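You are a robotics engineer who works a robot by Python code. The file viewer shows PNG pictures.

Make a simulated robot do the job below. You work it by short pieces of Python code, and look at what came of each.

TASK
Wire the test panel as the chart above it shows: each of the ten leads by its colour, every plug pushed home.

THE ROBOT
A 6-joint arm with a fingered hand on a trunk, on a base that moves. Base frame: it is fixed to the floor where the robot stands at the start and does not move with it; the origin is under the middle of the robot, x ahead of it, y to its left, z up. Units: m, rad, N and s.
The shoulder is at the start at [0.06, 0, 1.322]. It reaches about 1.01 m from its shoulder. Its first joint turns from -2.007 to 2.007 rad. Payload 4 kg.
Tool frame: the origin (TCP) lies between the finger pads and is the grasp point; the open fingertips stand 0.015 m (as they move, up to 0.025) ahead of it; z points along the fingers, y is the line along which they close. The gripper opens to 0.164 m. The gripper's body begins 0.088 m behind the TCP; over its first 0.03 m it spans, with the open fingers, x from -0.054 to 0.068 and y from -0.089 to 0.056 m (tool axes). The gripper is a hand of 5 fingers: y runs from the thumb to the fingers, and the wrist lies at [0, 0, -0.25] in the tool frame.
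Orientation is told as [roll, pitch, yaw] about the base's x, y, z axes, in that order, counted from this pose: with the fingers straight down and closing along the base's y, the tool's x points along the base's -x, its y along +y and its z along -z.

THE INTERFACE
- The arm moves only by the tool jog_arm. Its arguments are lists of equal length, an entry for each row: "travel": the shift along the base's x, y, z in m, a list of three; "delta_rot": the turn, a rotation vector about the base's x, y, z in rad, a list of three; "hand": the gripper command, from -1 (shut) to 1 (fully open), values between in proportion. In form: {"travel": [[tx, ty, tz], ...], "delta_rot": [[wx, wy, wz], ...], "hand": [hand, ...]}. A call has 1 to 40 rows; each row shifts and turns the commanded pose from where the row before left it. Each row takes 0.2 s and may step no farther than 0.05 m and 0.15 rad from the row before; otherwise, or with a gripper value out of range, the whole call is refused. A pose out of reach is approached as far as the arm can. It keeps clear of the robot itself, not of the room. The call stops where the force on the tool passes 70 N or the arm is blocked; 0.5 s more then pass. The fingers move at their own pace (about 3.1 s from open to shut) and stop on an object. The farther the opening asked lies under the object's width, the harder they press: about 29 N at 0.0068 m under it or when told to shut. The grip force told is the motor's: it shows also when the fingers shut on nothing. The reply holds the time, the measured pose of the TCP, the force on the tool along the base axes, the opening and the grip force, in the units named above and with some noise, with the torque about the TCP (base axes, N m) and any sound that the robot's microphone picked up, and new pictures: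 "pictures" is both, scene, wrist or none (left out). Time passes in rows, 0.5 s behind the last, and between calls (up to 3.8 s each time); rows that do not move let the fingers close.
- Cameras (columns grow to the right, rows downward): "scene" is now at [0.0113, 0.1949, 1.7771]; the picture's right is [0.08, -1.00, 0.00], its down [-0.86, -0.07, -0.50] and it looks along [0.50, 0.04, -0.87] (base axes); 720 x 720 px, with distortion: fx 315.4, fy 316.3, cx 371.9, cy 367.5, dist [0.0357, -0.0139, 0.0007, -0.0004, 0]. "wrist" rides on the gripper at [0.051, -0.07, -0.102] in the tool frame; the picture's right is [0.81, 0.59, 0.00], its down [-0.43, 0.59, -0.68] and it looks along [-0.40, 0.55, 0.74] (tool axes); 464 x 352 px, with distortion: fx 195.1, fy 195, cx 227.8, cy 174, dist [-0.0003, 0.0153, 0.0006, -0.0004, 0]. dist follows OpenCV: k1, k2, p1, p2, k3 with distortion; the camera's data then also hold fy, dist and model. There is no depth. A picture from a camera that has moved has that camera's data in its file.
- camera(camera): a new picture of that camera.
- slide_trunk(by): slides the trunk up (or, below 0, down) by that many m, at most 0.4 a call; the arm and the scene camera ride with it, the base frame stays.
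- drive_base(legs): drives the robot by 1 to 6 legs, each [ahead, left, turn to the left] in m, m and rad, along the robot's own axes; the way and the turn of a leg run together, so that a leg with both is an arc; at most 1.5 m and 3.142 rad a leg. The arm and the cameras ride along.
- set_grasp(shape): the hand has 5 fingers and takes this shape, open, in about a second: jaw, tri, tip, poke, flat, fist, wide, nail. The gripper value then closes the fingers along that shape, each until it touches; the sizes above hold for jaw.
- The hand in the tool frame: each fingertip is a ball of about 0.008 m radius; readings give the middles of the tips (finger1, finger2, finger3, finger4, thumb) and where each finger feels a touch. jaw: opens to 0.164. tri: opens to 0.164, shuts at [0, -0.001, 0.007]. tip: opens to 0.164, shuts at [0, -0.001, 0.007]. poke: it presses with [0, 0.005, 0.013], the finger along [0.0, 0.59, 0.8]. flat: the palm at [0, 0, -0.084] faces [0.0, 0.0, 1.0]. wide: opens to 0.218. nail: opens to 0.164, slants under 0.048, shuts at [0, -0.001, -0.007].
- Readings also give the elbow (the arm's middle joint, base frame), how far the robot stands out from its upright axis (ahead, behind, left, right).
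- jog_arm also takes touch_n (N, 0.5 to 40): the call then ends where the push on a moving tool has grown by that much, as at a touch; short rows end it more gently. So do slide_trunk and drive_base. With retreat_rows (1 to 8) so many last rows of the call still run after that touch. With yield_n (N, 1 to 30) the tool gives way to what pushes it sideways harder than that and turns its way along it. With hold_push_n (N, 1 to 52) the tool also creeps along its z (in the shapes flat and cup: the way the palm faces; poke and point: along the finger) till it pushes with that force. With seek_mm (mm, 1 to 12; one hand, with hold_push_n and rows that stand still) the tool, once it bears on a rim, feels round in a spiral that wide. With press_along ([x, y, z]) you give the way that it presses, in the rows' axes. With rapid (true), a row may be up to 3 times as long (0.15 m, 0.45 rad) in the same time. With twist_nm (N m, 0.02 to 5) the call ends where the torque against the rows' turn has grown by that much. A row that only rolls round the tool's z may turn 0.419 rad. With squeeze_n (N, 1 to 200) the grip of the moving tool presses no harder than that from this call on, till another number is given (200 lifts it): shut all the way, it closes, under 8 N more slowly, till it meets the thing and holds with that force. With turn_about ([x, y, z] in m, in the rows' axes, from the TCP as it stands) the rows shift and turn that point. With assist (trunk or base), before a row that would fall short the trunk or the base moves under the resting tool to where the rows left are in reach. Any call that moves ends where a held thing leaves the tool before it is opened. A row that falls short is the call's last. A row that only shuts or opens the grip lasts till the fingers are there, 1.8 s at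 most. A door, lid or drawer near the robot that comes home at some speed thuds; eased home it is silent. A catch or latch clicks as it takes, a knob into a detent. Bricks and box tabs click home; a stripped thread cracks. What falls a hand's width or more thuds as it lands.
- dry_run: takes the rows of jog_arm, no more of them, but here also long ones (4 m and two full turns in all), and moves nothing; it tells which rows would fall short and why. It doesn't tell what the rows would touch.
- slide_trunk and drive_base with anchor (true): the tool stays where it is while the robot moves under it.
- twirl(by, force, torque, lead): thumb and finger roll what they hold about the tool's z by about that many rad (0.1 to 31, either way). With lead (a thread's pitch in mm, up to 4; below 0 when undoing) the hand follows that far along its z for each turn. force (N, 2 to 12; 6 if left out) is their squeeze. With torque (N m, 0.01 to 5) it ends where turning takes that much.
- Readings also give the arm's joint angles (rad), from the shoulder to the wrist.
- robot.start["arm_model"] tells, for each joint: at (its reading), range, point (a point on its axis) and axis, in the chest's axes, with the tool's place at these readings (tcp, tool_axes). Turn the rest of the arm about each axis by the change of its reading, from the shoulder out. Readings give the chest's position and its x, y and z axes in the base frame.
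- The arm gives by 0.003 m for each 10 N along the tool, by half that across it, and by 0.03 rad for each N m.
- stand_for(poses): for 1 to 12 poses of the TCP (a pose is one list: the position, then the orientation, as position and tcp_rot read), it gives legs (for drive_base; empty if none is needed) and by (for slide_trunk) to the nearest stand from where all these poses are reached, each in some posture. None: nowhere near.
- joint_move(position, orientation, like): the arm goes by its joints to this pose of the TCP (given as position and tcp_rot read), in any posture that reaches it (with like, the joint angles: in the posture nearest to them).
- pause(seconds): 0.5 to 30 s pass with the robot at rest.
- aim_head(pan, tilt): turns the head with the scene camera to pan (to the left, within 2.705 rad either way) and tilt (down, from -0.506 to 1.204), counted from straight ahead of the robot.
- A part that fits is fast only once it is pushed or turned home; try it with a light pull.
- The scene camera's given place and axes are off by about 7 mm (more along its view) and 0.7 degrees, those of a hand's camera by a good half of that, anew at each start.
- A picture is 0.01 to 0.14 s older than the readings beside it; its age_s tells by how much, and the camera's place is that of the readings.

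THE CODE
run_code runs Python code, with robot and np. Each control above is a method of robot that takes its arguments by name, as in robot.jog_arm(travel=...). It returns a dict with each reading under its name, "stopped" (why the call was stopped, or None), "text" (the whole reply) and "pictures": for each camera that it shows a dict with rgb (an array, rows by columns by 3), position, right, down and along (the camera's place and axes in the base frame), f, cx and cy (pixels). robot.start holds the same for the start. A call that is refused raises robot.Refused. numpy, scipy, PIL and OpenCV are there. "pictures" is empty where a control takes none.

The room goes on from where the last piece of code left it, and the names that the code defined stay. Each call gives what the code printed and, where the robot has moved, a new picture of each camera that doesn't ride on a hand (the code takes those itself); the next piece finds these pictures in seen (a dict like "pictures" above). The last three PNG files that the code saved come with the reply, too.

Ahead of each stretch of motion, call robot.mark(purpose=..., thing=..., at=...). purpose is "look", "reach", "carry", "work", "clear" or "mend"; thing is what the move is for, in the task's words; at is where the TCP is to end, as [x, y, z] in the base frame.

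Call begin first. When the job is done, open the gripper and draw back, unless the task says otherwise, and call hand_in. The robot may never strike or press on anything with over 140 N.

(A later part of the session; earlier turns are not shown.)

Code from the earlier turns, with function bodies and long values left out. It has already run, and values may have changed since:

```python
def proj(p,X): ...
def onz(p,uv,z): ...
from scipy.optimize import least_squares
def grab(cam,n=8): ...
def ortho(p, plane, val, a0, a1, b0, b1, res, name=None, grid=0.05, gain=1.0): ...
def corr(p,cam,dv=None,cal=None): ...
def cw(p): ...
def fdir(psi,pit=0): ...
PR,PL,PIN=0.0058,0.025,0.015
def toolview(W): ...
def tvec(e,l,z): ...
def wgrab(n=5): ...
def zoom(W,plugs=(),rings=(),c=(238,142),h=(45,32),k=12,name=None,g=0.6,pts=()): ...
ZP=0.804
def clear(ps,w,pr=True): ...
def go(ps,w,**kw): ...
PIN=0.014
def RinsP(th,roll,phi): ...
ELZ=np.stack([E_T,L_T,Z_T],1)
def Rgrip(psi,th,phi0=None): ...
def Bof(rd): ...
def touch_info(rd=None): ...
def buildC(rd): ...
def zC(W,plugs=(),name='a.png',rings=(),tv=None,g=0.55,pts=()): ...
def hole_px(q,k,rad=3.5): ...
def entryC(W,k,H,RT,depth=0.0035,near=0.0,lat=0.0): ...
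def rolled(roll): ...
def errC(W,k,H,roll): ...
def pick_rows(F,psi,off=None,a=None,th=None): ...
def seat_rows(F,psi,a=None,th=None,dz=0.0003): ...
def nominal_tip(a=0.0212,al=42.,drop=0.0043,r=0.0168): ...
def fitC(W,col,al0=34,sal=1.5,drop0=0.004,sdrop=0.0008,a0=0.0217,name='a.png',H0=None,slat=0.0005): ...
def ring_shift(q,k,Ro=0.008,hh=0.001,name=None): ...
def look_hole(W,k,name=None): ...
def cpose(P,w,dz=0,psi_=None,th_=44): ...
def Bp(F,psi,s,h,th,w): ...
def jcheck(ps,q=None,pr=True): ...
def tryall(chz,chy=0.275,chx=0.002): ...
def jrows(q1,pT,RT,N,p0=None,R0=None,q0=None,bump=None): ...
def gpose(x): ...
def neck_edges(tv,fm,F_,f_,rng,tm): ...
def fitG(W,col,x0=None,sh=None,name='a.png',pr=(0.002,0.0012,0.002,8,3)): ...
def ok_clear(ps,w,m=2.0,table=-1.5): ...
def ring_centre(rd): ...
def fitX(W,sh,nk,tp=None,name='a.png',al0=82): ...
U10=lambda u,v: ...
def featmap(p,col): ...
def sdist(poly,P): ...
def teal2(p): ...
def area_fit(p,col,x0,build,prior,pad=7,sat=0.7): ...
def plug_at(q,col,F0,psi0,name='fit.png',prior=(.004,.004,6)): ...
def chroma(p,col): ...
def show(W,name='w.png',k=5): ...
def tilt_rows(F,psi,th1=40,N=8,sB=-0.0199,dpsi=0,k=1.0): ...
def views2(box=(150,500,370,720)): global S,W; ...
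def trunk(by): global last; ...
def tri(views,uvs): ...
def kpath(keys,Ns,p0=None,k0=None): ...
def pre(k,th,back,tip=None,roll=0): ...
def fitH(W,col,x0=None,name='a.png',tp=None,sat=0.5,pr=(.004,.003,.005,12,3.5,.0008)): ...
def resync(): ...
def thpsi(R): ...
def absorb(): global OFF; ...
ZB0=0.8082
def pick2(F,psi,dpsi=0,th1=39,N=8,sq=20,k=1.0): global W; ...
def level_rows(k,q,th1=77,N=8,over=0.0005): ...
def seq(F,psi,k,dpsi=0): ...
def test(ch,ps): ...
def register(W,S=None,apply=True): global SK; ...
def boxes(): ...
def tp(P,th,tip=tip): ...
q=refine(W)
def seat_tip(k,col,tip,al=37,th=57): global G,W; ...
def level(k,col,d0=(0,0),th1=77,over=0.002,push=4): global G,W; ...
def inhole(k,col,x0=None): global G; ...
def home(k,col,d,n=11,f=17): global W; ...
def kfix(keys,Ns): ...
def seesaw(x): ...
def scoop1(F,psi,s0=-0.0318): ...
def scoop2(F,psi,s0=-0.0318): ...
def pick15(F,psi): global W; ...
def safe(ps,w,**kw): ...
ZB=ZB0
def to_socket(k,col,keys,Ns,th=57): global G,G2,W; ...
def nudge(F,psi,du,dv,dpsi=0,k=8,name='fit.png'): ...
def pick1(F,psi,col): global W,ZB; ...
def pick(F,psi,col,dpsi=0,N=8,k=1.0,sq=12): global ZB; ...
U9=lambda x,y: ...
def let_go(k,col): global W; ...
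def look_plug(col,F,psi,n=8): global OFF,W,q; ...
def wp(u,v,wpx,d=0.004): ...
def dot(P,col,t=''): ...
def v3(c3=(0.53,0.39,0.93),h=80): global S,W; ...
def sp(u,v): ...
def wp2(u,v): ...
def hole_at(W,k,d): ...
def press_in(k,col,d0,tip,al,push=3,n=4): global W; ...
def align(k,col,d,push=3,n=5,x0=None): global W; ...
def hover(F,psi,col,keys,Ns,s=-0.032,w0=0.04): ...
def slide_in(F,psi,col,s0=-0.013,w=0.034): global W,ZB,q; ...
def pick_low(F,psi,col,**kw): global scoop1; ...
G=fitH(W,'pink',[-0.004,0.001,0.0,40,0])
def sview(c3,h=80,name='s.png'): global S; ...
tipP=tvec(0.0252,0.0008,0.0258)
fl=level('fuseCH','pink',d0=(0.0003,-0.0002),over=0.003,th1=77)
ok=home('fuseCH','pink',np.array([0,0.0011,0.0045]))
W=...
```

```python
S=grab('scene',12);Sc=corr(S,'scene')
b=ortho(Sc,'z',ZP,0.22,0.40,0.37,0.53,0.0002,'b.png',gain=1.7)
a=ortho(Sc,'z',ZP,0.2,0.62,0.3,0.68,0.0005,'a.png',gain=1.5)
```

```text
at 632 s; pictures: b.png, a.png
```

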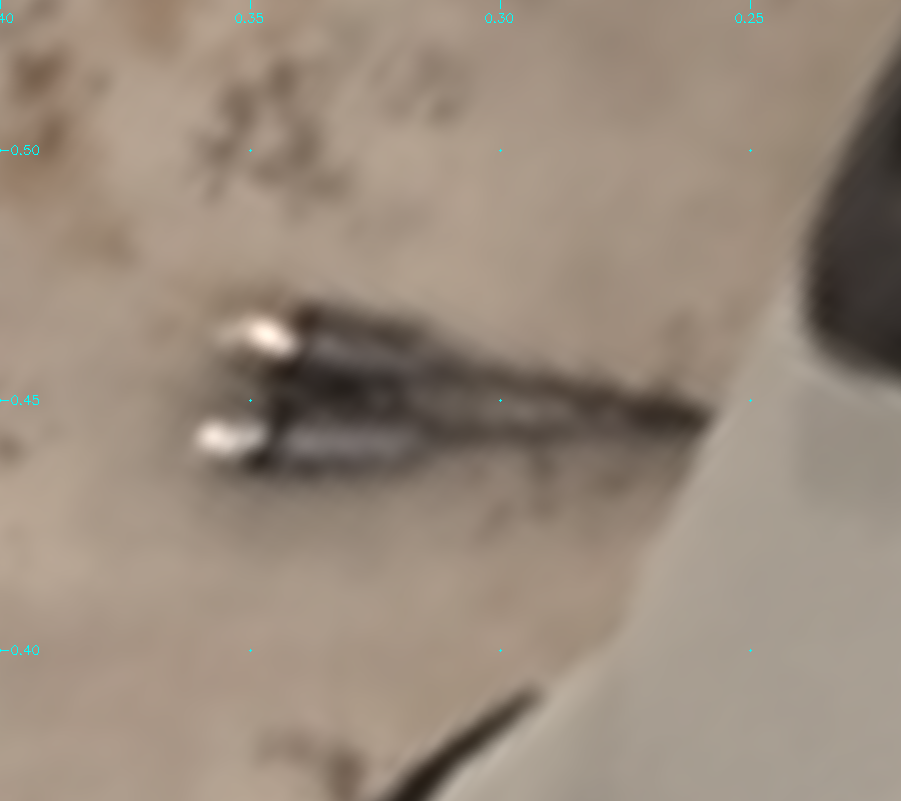

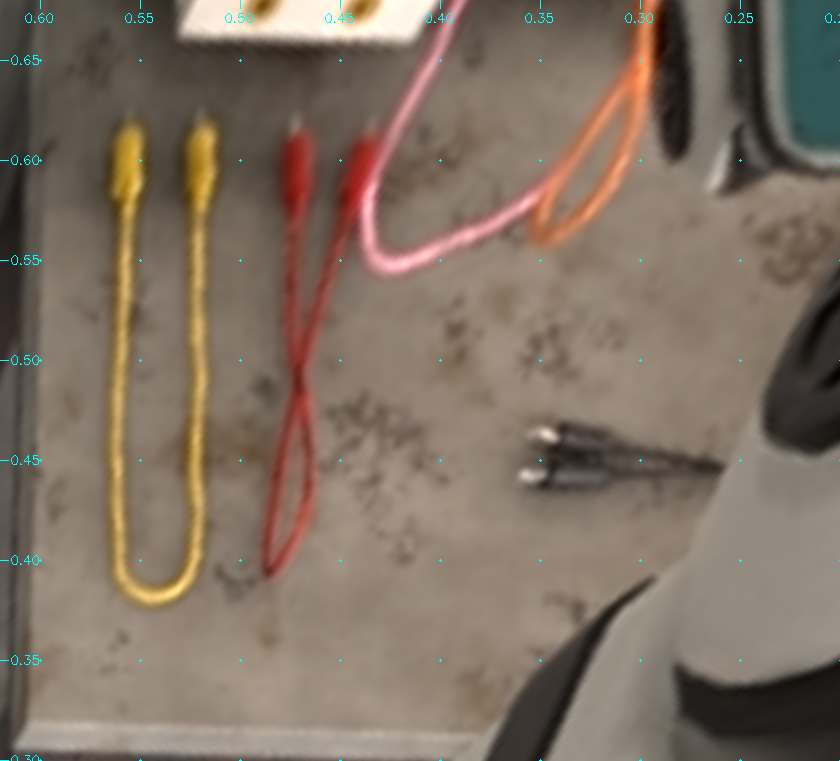

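```python
F=np.array([0.4635,0.343,ZP]);psi=80.
ph,Rh=Bp(F,psi,-0.014,0.022,5,0.032)
keys=[(0.555,0.478,1.045,0,72),(0.475,0.455,1.058,8,57),(0.43,0.375,1.02,32,35),(0.44,0.312,0.92,64,14)]
ps=kfix(keys+[(*ph,psi,5)],[5,6,8,8,7]);J=jcheck(ps,pr=False);print(J[:,1].min(),J[:,4].max(),J[:,2].max(),safe(ps,0.04))
ps2,ws=tilt_rows(F,psi,th1=39,N=10,dpsi=-35);J2=jcheck(ps2,q=np.array([J[-1,0],J[-1,1],0,*J[-1,2:6]]),pr=False);print(J2[:,4].max(),J2[:,-1].max(),J2[-1].round(2))
```

```text
clearance mm {} of 34
rows 34 max joint step 0.15 ik err 0.0000 q end [ 0.66  0.41  1.72  0.09  1.05 -0.22] j5 min 0.58 j6 -0.58 0.32
-0.29017201850640945 1.337418412649153 2.348953118160929 True
1.1479549887468394 0.0967465580332696 [ 0.94  0.52  1.75  0.76  1.13 -0.27  0.    0.05]
at 632 s; pictures: none, as the robot has not moved
```

```python
F0,psi0=F.copy(),psi
F,psi=hover(F,psi,'black',keys,[5,6,8,8,7],s=-0.014);v3((0.49,0.38,0.86),h=70)
```

```text
clearance mm {} of 34
rows 34 max joint step 0.15 ik err 0.0000 q end [ 0.66  0.41  1.72  0.09  1.05 -0.22] j5 min 0.58 j6 -0.58 0.32
   cmd-meas mm [-0.5  1.1 -0.9] rot mrad [-10.   1.   4.]
[0.4648, 0.3463, 0.8397] None [0.0, 0.1, 0.3] 0.0238 0.0066
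vis-cmd [-0.9 -0.3 -1.3] OFF [-0.9 -0.3 -1.3]
plug black [0.4659 0.3443 0.804 ] 54.0 sd [0.0002 0.0002 0.7519] (0.42, np.float64(1.79))
at 639 s; pictures: scene, fit.png, s.png, w.png
```

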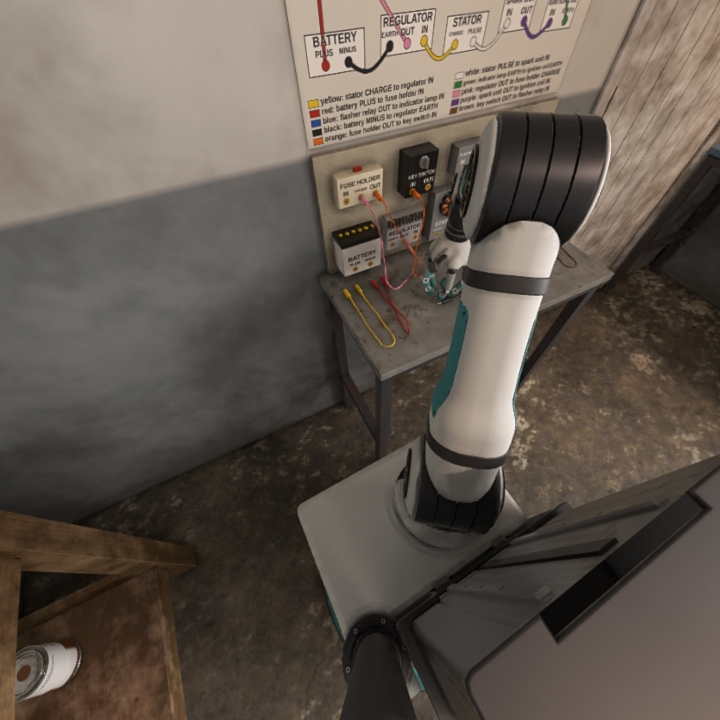

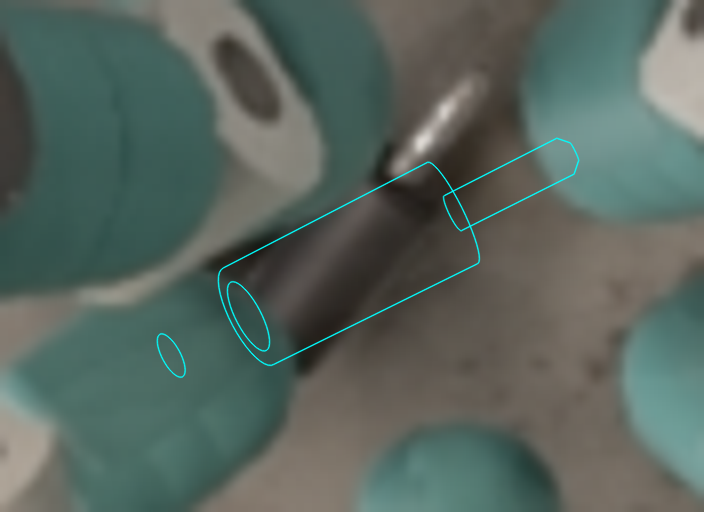

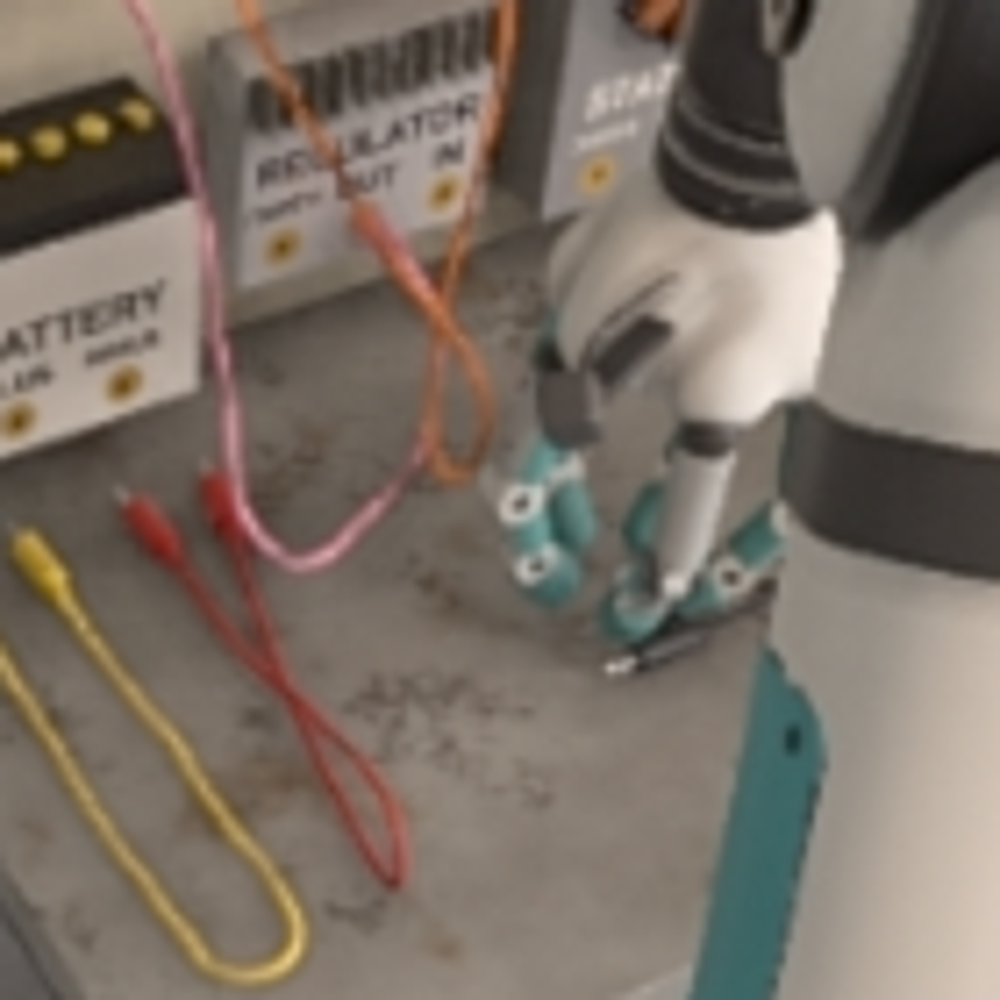

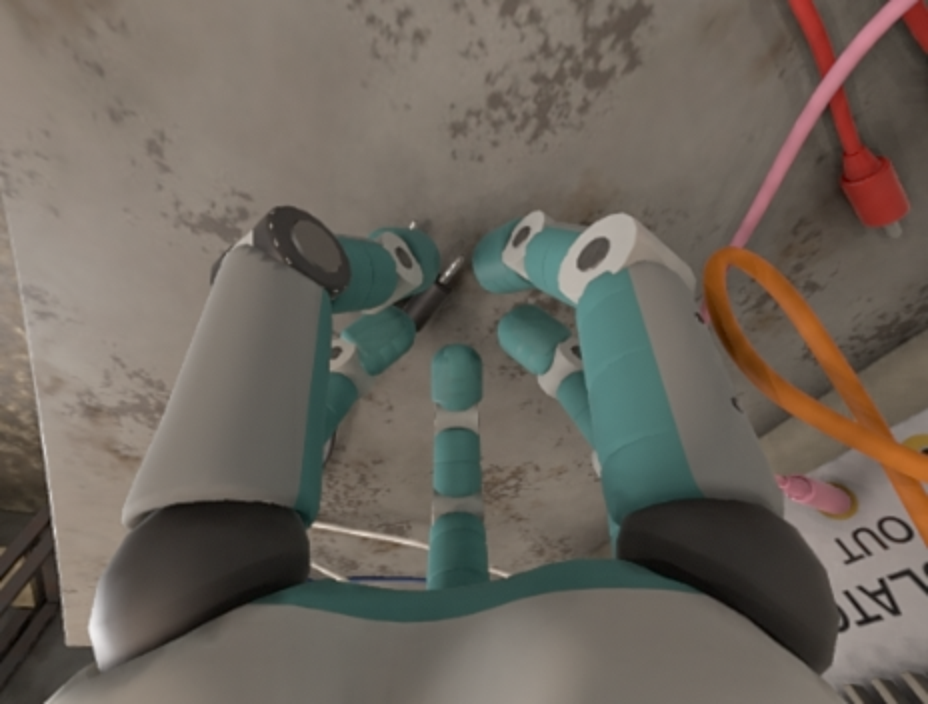

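```python
Fb,psib=F.copy(),psi
c0=proj(q,Fb-0.012*fdir(psib));org=np.array([int(c0[0]-44),int(c0[1]-32)]);print(c0,(proj(q,Fb)-org+0.5)*8)
def manual(base,tip,org,k=8,name='fit.png',g=0.6):
    global ORG
    a=onz(q,np.array(base)/k-0.5+org,ZP);b=onz(q,np.array(tip)/k-0.5+org,ZP);ps_=np.degrees(np.arctan2(*(b-a)[1::-1]));print(a,round(ps_,1),np.linalg.norm(b-a))
    return showp(a,ps_,name,g)
def showp(F,psi,name='fit.png',g=0.6):
    global ORG
    c=np.round(proj(q,F-0.012*fdir(psi)));ORG=c-[44,32];zoom(q,[(F,fdir(psi))],c=c,h=(44,32),k=8,g=g,name=name);return F,psi
F,psi=manual((399,172),(487,76),org)
```

```text
[214.6284 151.4602] [460.9226 213.1688]
[0.4581 0.3461 0.804 ] 74.6 0.013497999535574836
at 639 s; pictures: fit.png
```

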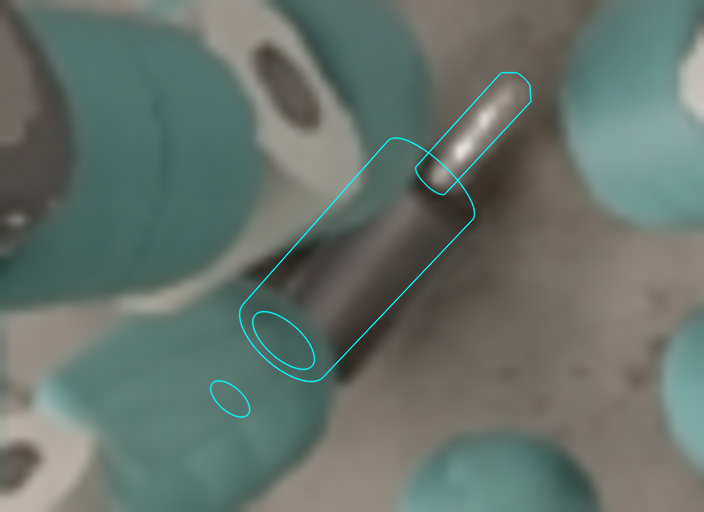

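```python
F,psi=showp(F+[0.0005,-0.0004,0],79.5)
def spread_in(F,psi,col,side,s0=-0.013,wmax=0.072,off=0.004):
    """side=+1: the neighbour lies to the left of the heading"""
    global W,q,ZB
    ZB=ZB0-0.0008;n_=np.array([-fdir(psi)[1],fdir(psi)[0],0])
    rows=[(s0,0.014,1,0.032),(s0,0.009,1,0.032),(s0,0.006,0.8,0.032),(s0,0.004,0.4,0.036),(s0,0.0028,0,0.043)]
    for w in np.linspace(0.043,wmax,5)[1:]: rows.append((s0-0.002,0.0025,0,w))
    rows.append((s0-0.003,0.0025,0,wmax))
    for t in np.linspace(0,1,6)[1:]: rows.append((s0-0.003+(-0.0325-s0+0.003)*t,0.003,0,wmax+(0.034-wmax)*t))
    rows.append(rows[-1])
    ps=[Bp(F-side*off*o*n_,psi,s,h,5*0.032/w if w>0.04 else 5,w) for s,h,o,w in rows];ws=[x[3] for x in rows]
    print(clear(ps,ws))
    robot.mark(purpose='reach',thing=col+' plug',at=ps[-1][0].tolist())
    r=go(ps,ws,squeeze_n=10,touch_n=6);print(r['position'],r['contact_force'],r['stopped'],r['width']);touch_info()
    W=wgrab(6);q=cw(W)
spread_in(F,psi,'black',+1);showp(F,psi);show(W,'w.png',7);sview((0.47,0.35,0.83),50)
```

```text
clearance mm {'table': (np.float64(3.9), 5)} of 16
{'table': (np.float64(3.9), 5)}
   cmd-meas mm [-0.4  1.3 -1.1] rot mrad [ 1. -0.  1.]
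[0.4566, 0.3314, 0.8202] [-0.5, 0.0, -0.2] None 0.033
T [-18.7 -14.6   6.6] [-20.1  14.    6.6] r [25.2 24.1 23.8 24.5 24. ] g 0.0
at 644 s; pictures: scene, fit.png, w.png, s.png
```

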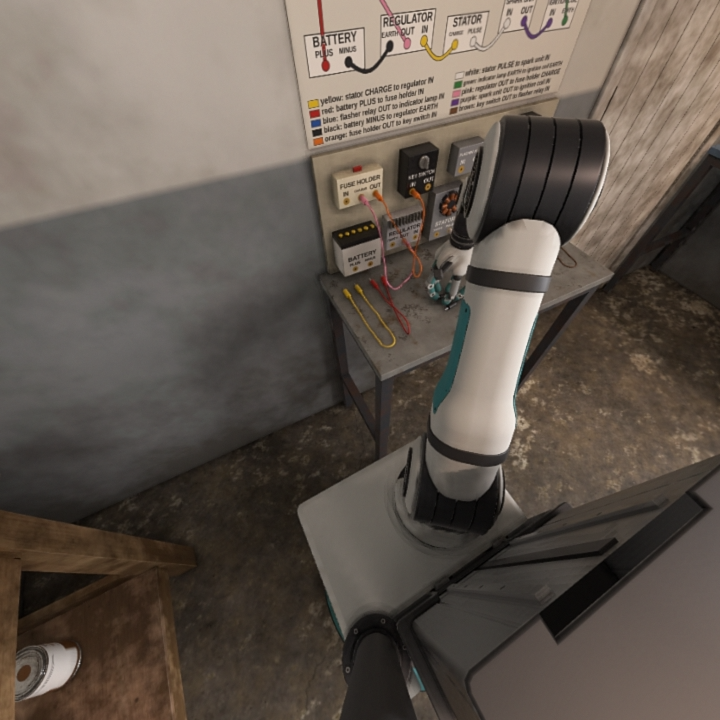

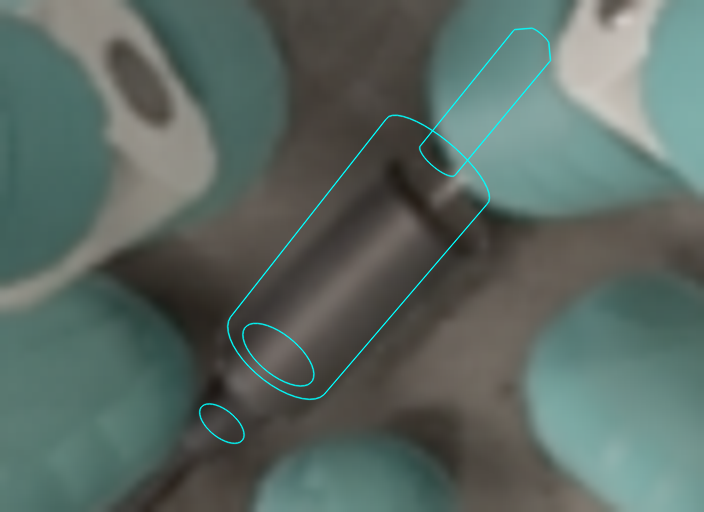

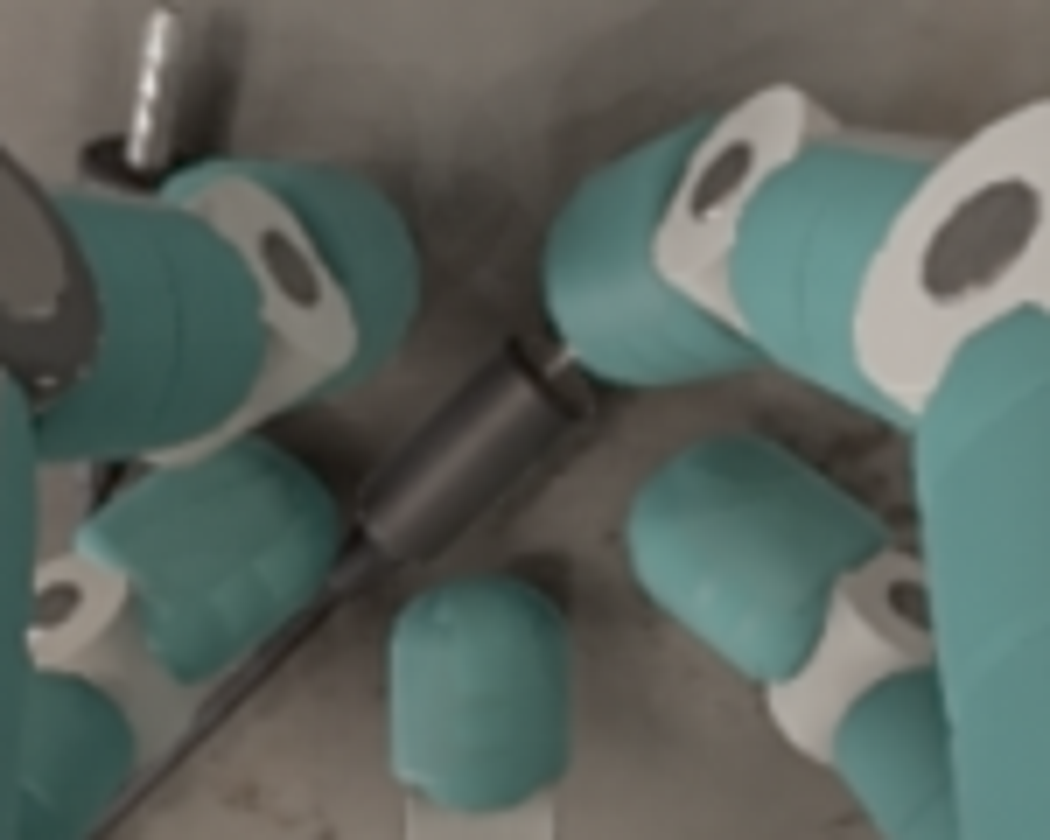

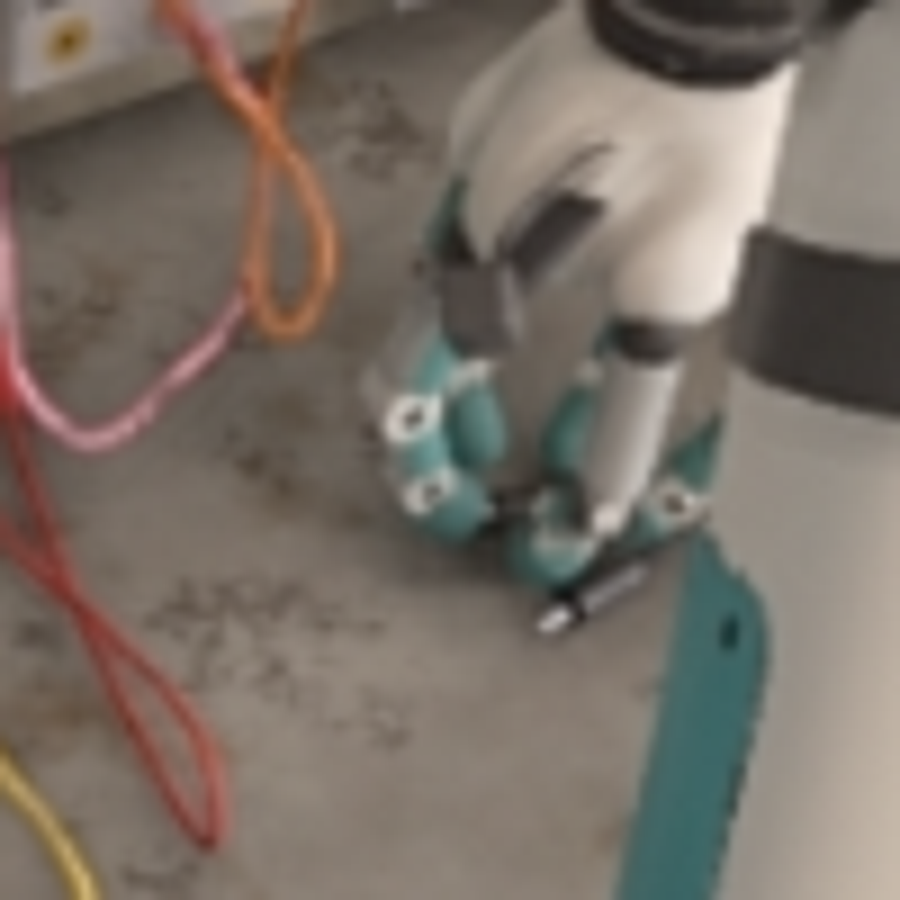

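```python
F,psi=manual((438,198),(550,82),ORG,g=0.5)
```

```text
[0.4604 0.3424 0.804 ] 75.1 0.014336993434725536
at 644 s; pictures: fit.png
```

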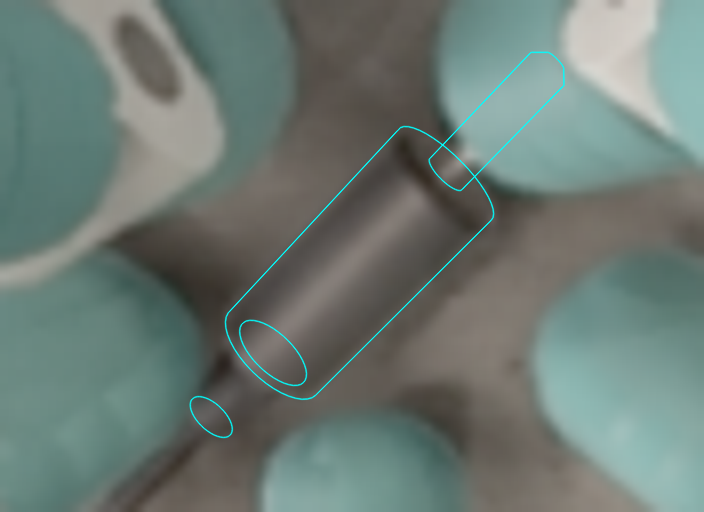

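```python
ok=pick_low(F,psi,'black',dpsi=-10);print(ok)
```

```text
cmd-meas mm [-1.2  0.4 -3.5] rot mrad [ 0. -2. -3.]
[0.4581, 0.3289, 0.8201] [-0.2, -0.1, 0.4] 0.88
T [-18.9 -14.2   7.3] [-20.1  13.5   5.9] r [24.3 23.8 23.7 24.2 24.5] g 0.0 | o1 [-1.3 -2.3  8.4]
   cmd-meas mm [-0.8 -0.5 -2.7] rot mrad [ 0. -2. -3.]
[0.4577, 0.3298, 0.8184] [0.4, 0.4, 0.5] 0.48
T [-18.9 -14.2   7.3] [-20.1  13.5   5.9] r [23.9 23.8 23.7 24.2 24.5] g 0.0 | o1 [-1.8 -1.6  9.9]
   cmd-meas mm [-0.4  1.3 -2.6] rot mrad [ 0. -2. -3.]
[0.4573, 0.328, 0.8174] [-0.3, -0.2, 2.6] 2.26
T [-19.  -14.5   5.7] [-20.1  13.5   5.9] r [23.9 23.8 23.9 24.2 24.5] g 0.0 | o1 [-1.4 -0.7  9.4]
   cmd-meas mm [ 0.3  1.2 -3.5] rot mrad [ 0. -2. -3.]
[0.4566, 0.3281, 0.8174] [0.8, 0.0, 3.2] 4.0
T [-19.9 -13.8   6. ] [-18.6  14.    5.5] r [24.2 23.8 24.3 23.3 24.5] g 0.0 | o1 [-1.7 -1.9  9.3] | o3 [-0.8  4.9  9.3] | o4 [-1.5 -5.1 11.3]
   cmd-meas mm [-0.3  0.3 -1.8] rot mrad [ 3. -1. -2.]
[0.459, 0.3357, 0.8168] [0.2, -0.5, -0.7] 0.0279
T [-14.7 -11.8   4.9] [-14.1  11.6   5.7] r [16.3 16.  18.9 18.3 18.4] g 4.2 | o1 [-4.9  0.   4.3] | o3 [1.4 5.4 0.5] | o4 [ 0.3 -6.4 -1.4]
STOP 2
False
at 650 s; pictures: scene, w.png
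```

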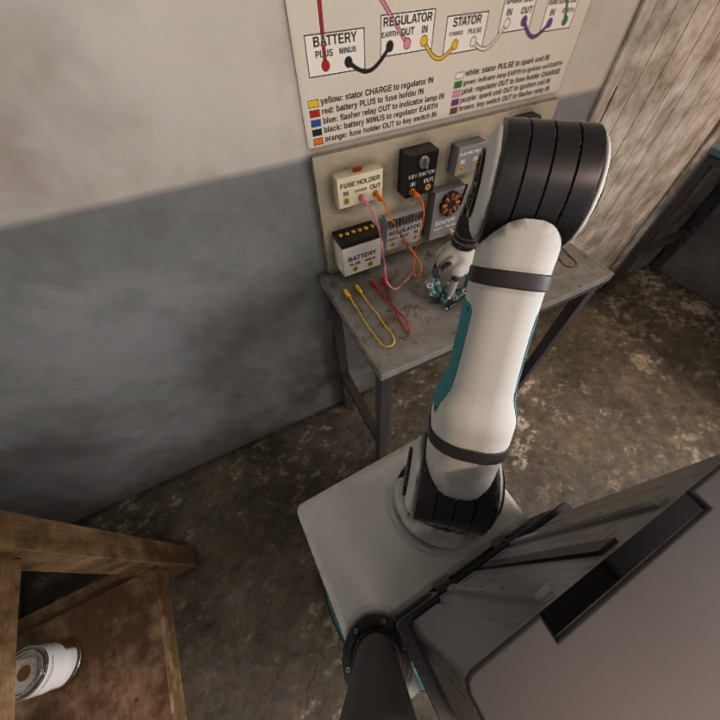

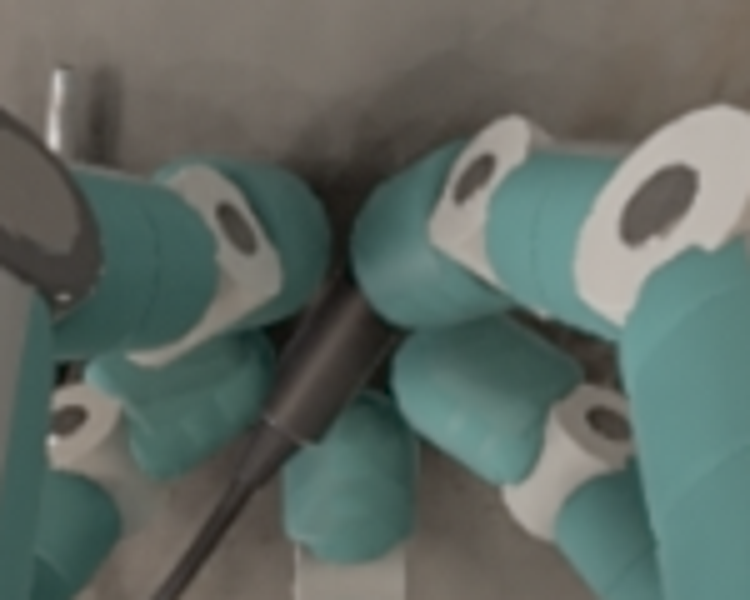

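```python
ok=pick2(F,psi,dpsi=-10,sq=12);print(ok);ZB=ZB0
zoom(toolview(W),[gpose(np.array([-0.007,0.001,0.002,39,0]))],c=(226,160),h=(32,46),k=9,g=0.45,name='a.png')
```

```text
clearance mm {'table': (np.float64(-2.2), 7)} of 8
rows 8 max joint step 0.07 ik err 0.0000 q end [ 0.92  0.64  1.57  0.6   1.35 -0.44] j5 min 1.06 j6 -0.44 -0.25
   cmd-meas mm [-0.9  1.5 -2.9] rot mrad [ 2. -6. -4.]
[0.4591, 0.3279, 0.8233] [0.1, -0.1, -0.2] 0.0261
T [-12.5 -11.5   4. ] [-11.3  11.8   3.9] r [14.5 11.5 17.  16.3 15.8] g 6.7 | o1 [-3.9  0.1  6.8] | o3 [1.5 6.2 0.4] | o4 [-0.9 -6.9 -0.3]
   cmd-meas mm [-1.   1.6 -2.5] rot mrad [ 2. -6. -4.]
[0.4592, 0.3278, 0.8232] [-0.3, 0.9, -0.4] 0.026
T [ -9.4 -10.9   2.3] [-9.8 10.6  2.4] r [13.8  9.9 14.4 14.4 12. ] g 12.4 | o1 [-3.1 -0.1  6.9] | o2 [0.3 3.3 5.9] | o3 [-0.6  4.4  0.3] | o4 [ 0.1 -4.2  0.6]
True
at 655 s; pictures: scene, w.png, a.png
```

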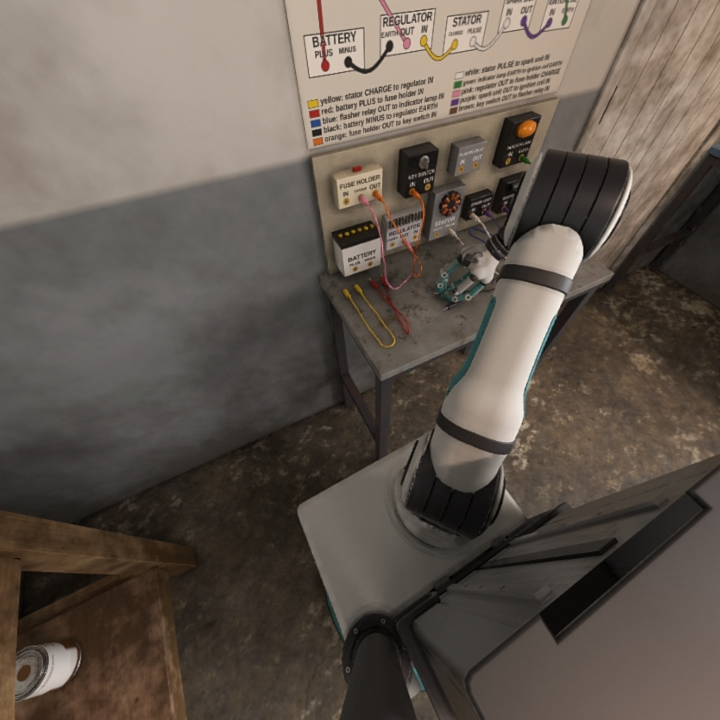

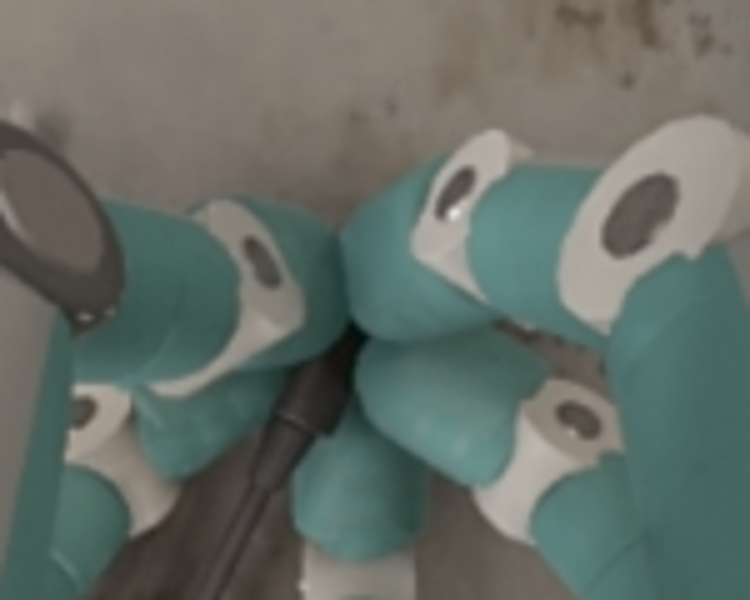

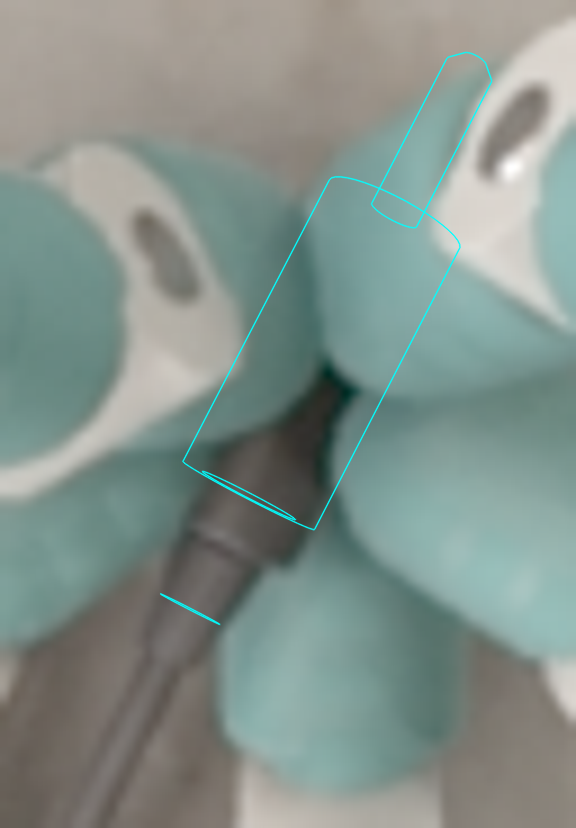

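```python
v3((0.53,0.41,0.89),h=60);print(W['position'])
```

```text
[0.4095 0.3408 0.9462]
at 655 s; pictures: s.png, w.png
```

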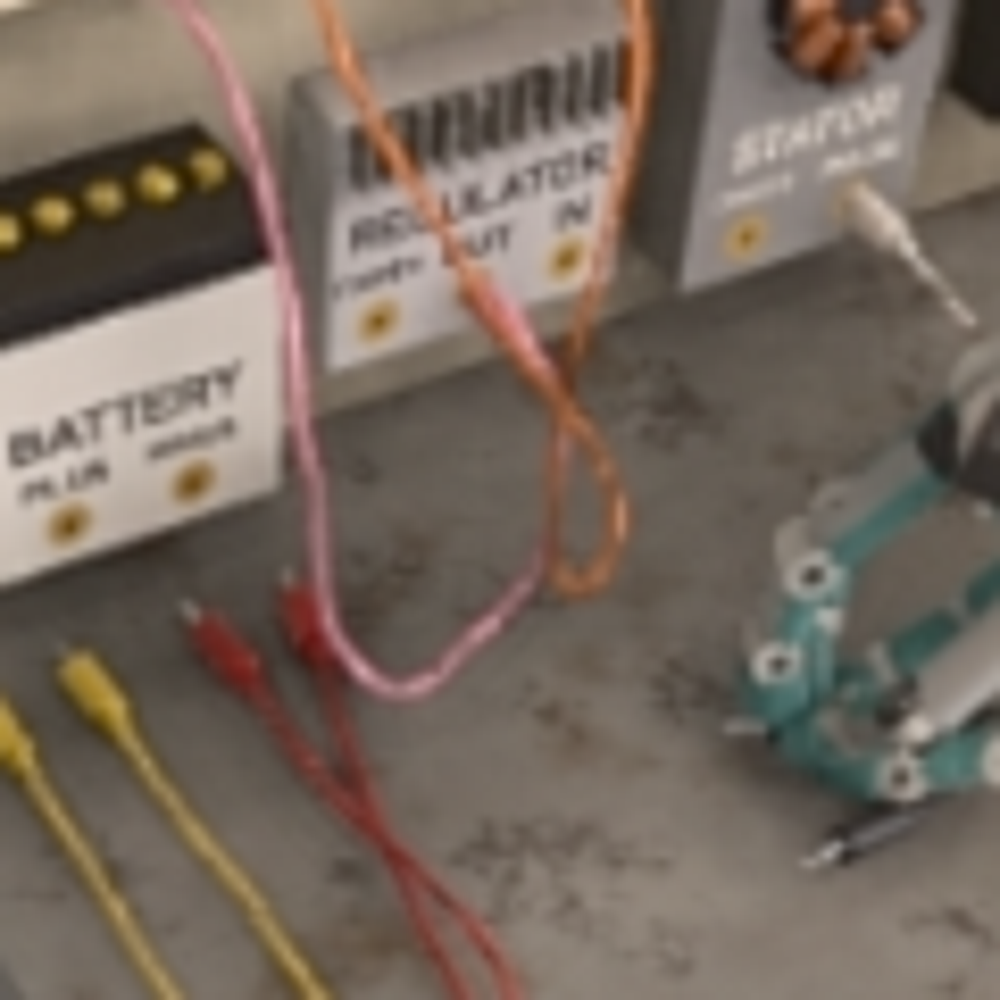

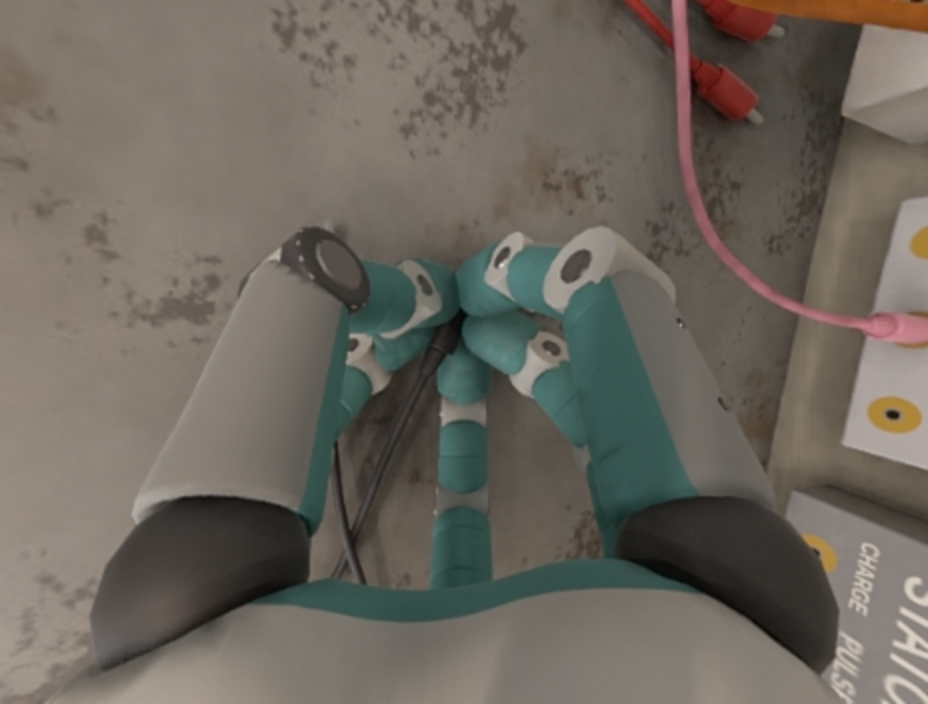

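```python
Sc=corr(S,'scene');qw=cw(W);c=proj(S,np.array((0.53,0.41,0.89)));x0,y0=int(c[0]-60),int(c[1]-60)
def dense(P,n=200):
    P=np.array(P,float);t=np.r_[0,np.cumsum(np.linalg.norm(np.diff(P,axis=0),axis=1))];u=np.linspace(0,t[-1],n);return np.c_[np.interp(u,t,P[:,0]),np.interp(u,t,P[:,1])]
sc=dense([(530,345),(555,400),(558,470),(545,560),(490,625),(430,680),(400,692),(355,665),(325,600),(313,480),(295,370),(280,250)])/8.333-0.5+[x0,y0]
for u in[(860,325),(790,305),(735,265),(700,215),(685,150),(682,70),(679,2)]:
    uw=np.array(u)/2-0.5;best=None
    for s_ in sc:
        P=tri([Sc,qw],[s_,uw]);e=np.linalg.norm(proj(qw,P)-uw)
        if best is None or e<best[0]: best=(e,P)
    print(u,best[1].round(3),round(best[0],1))
for z in(0.84,0.86,0.88,0.9): print(z,onz(Sc,np.array((400,692))/8.333-0.5+[x0,y0],z).round(3),onz(Sc,np.array((313,480))/8.333-0.5+[x0,y0],z+0.05).round(3))
```

```text
(860, 325) [0.615 0.341 0.859] 0.2
(790, 305) [0.749 0.353 0.763] 0.2
(735, 265) [0.694 0.377 0.755] 0.0
(700, 215) [0.643 0.403 0.762] 0.1
(685, 150) [0.538 0.399 0.834] 0.1
(682, 70) [0.555 0.44  0.812] 0.0
(679, 2) [0.53  0.447 0.828] 0.1
0.84 [0.515 0.453 0.84 ] [0.563 0.459 0.89 ]
0.86 [0.497 0.465 0.86 ] [0.541 0.472 0.91 ]
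0.88 [0.478 0.478 0.88 ] [0.519 0.485 0.93 ]
0.9 [0.46 0.49 0.9 ] [0.497 0.499 0.95 ]
at 655 s; pictures: none, as the robot has not moved
```

```python
resync()
ok=to_socket('regE','black',[(0.458,0.316,0.86,52,42),(0.475,0.30,0.893,24,50),(0.535,0.315,0.90,4,56),(0.58,0.355,0.89,-1,57),(0.603,0.377,0.867,-1.5,57)],[4,6,5,4,3,4]);print(ok)
sview((0.53,0.38,0.88),70)
```

```text
clearance mm {'table': (np.float64(6.3), 0)} of 26
rows 26 max joint step 0.09 ik err 0.0000 q end [ 0.64  0.39  2.06  1.93  0.54 -0.47] j5 min 0.54 j6 -0.47 -0.17
   cmd-meas mm [-1.2 -2.   1.5] rot mrad [ 6. 10.  2.]
[0.6136, 0.3809, 0.8494] [-0.2, -0.7, 0.2] None
T [ -9.2 -10.8   3.1] [-10.2  10.7   4. ] r [13.5  8.8 14.2 14.8 11.5] g 11.6 | o1 [-3.4 -0.9  6.7] | o2 [-1.7  2.8  4.9] | o3 [ 0.3  5.2 -0.1] | o4 [ 2.2 -4.7 -0.6]
ring [0.6 0.3] [0.12 0.12] 61 hole [0.7 0.4] 36
refine ['batM', 'regE'] [-0.4  0.   0.5  0.2  0.3 -1. ] max res 3.7
shoulder [-7.4  0.3 -0. ] alpha 44.4 yaw 7.6 D 11.6 tip [20.2  5.5 27. ] sd [1.7 1.3 2. ] a 17.6 [ 0.6 -0.   0.1 -0.4 -0.5] dil 1.90
shoulder [-5.9  1.2  5.1] alpha 35.8 yaw -1.5 D 12.4 tip [25.7  0.2 27.9] sd up 2.5 lat 2.1 a_pair 28.9 below 1.7 3 [-0.2  0.3  0.7 -1.5]
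True
at 661 s; pictures: scene, a.png, w.png, s.png
```

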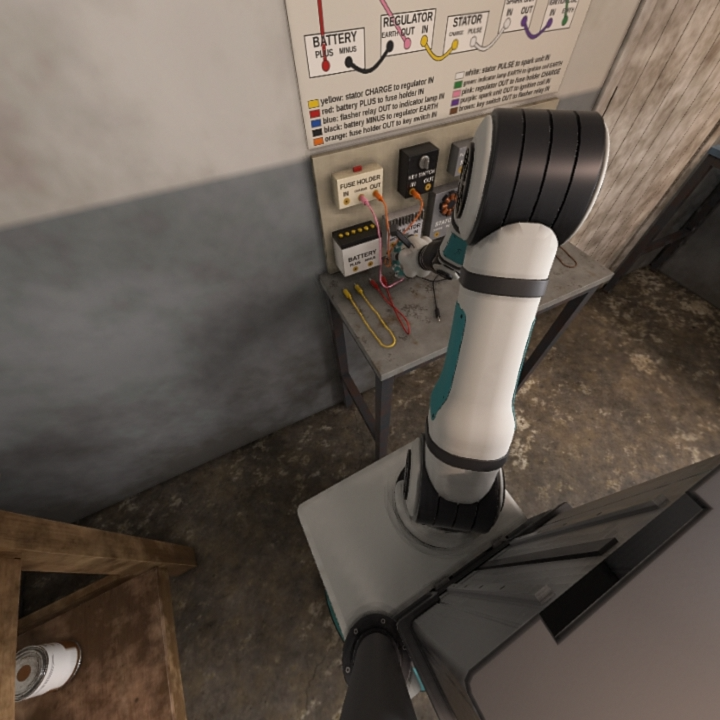

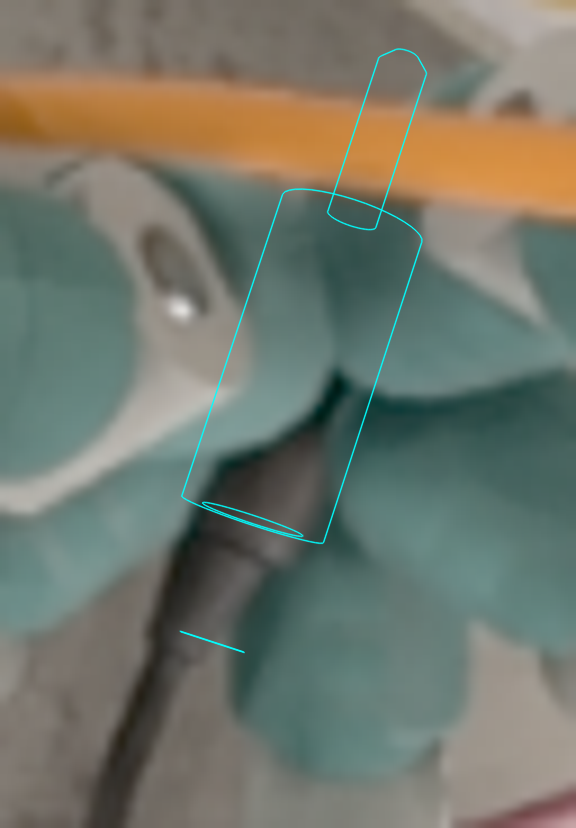

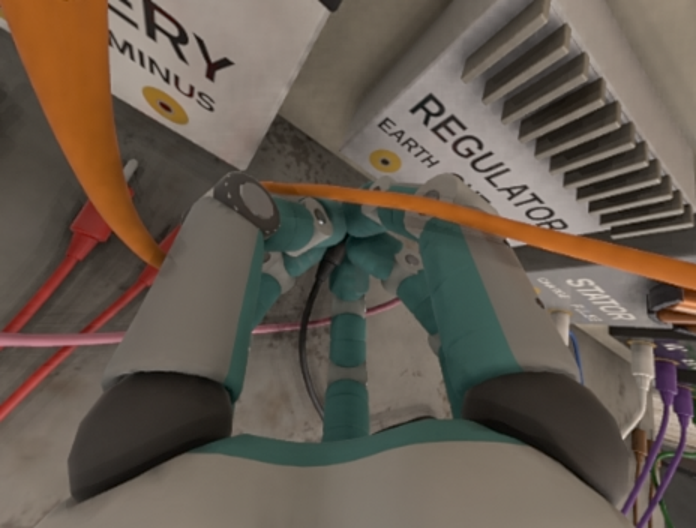

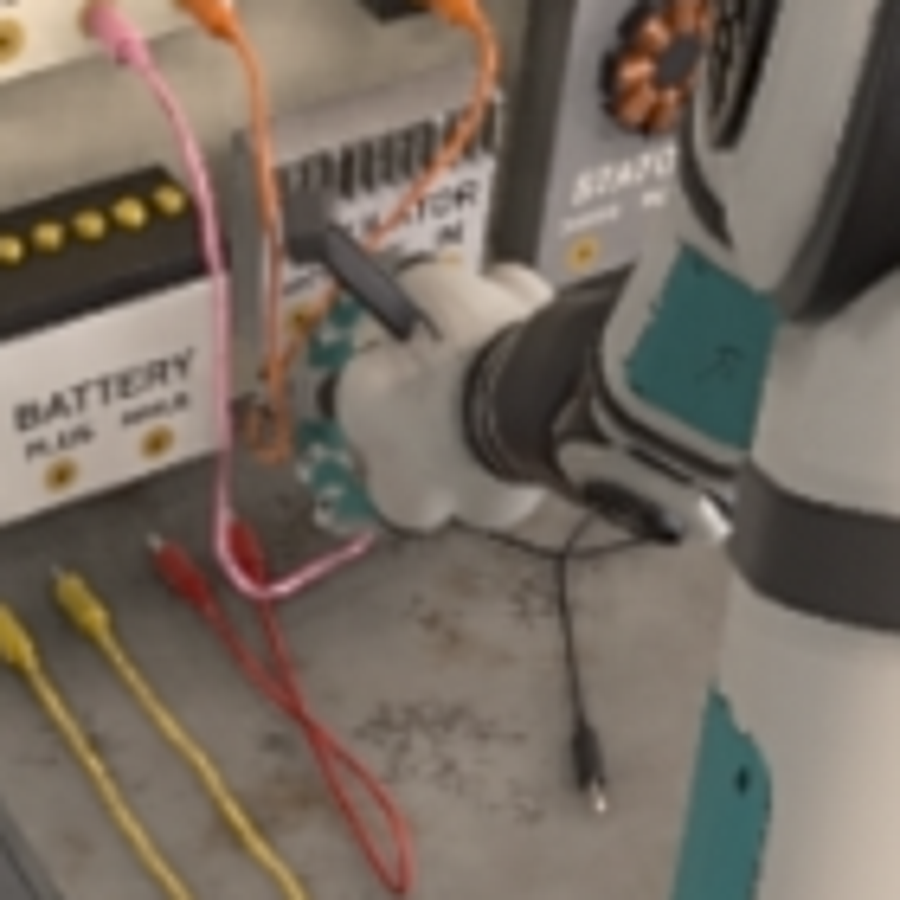

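```python
zoom(toolview(W),[],c=(226,160),h=(32,46),k=9,g=0.4,name='b.png')
```

```text
at 661 s; pictures: b.png
```

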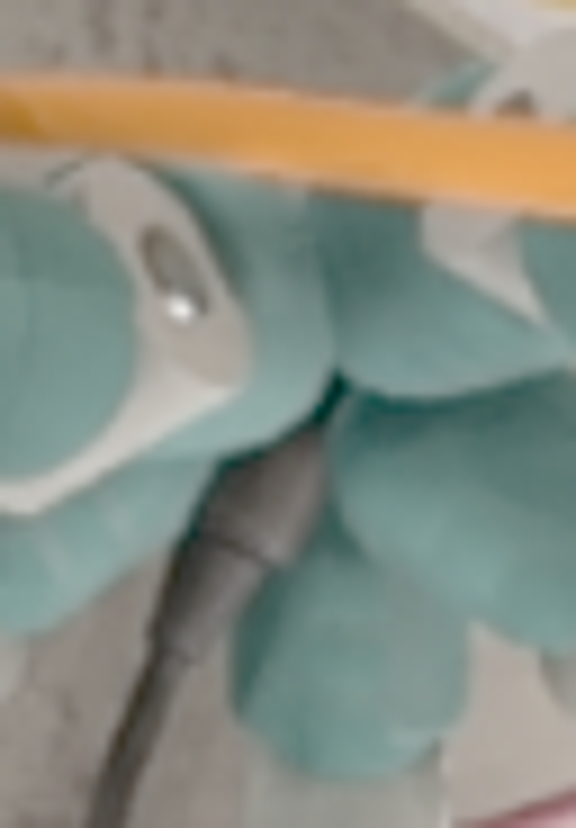

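```python
def fitY(W,sh,nk,x0,tp=None,name='b.png',pr=(.004,.003,.005,7,3.5,.001)):
    tv=toolview(W);T=np.array(W['rd']['fingertips']);x0=np.r_[x0[:5],0.0116];pr=np.array(pr);tc=W['rd'].get('touch') or [None]*5
    def f(z):
        x=x0+z*pr;F_,f_=gpose(x);d=T-F_;e=(np.linalg.norm(d-(d@f_)[:,None]*f_,axis=1)-x[5])/0.0008
        res=list(z)+[e[j] if tc[j] else min(e[j],0)*0.7 for j in range(5)]
        if sh is not None: res+=list((proj(tv,F_-PL*f_)-sh)/[0.35,0.6])
        if nk is not None: res+=list((proj(tv,F_-(PL+0.0105)*f_)-nk)/[0.35,0.8])
        if tp is not None: res+=list((proj(tv,F_+(PIN-0.002)*f_)-tp)/[0.3,0.4])
        return np.array(res)
    o=least_squares(f,np.zeros(6));x=x0+o.x*pr;F_,f_=gpose(x);tip=F_+PIN*f_
    print('shoulder',(x[:3]*1e3).round(1),'alpha %.1f yaw %.1f D %.1f'%(x[3],x[4],x[5]*1e3),'tip',(tip@ELZ*1e3).round(1),'a %.1f'%((F_-T.mean(0))@f_*1e3),o.fun[6:].round(1))
    if name: zoom(tv,[(F_,f_)],c=(226,160),h=(32,46),k=9,g=0.45,name=name)
    return dict(tip=tip,f=f_,x=x,al=x[3])
G=fitY(W,U9(236,545),U9(173,652),[-0.008,0.001,0.0,41,0])
```

```text
shoulder [-9.9  0.1 -0.2] alpha 38.1 yaw -0.4 D 11.2 tip [20.8 -0.1 23.9] a 15.2 [ 0.1 -0.4 -0.  -0.1  0.  -0.  -0.8 -0.   0.9]
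at 661 s; pictures: b.png
```

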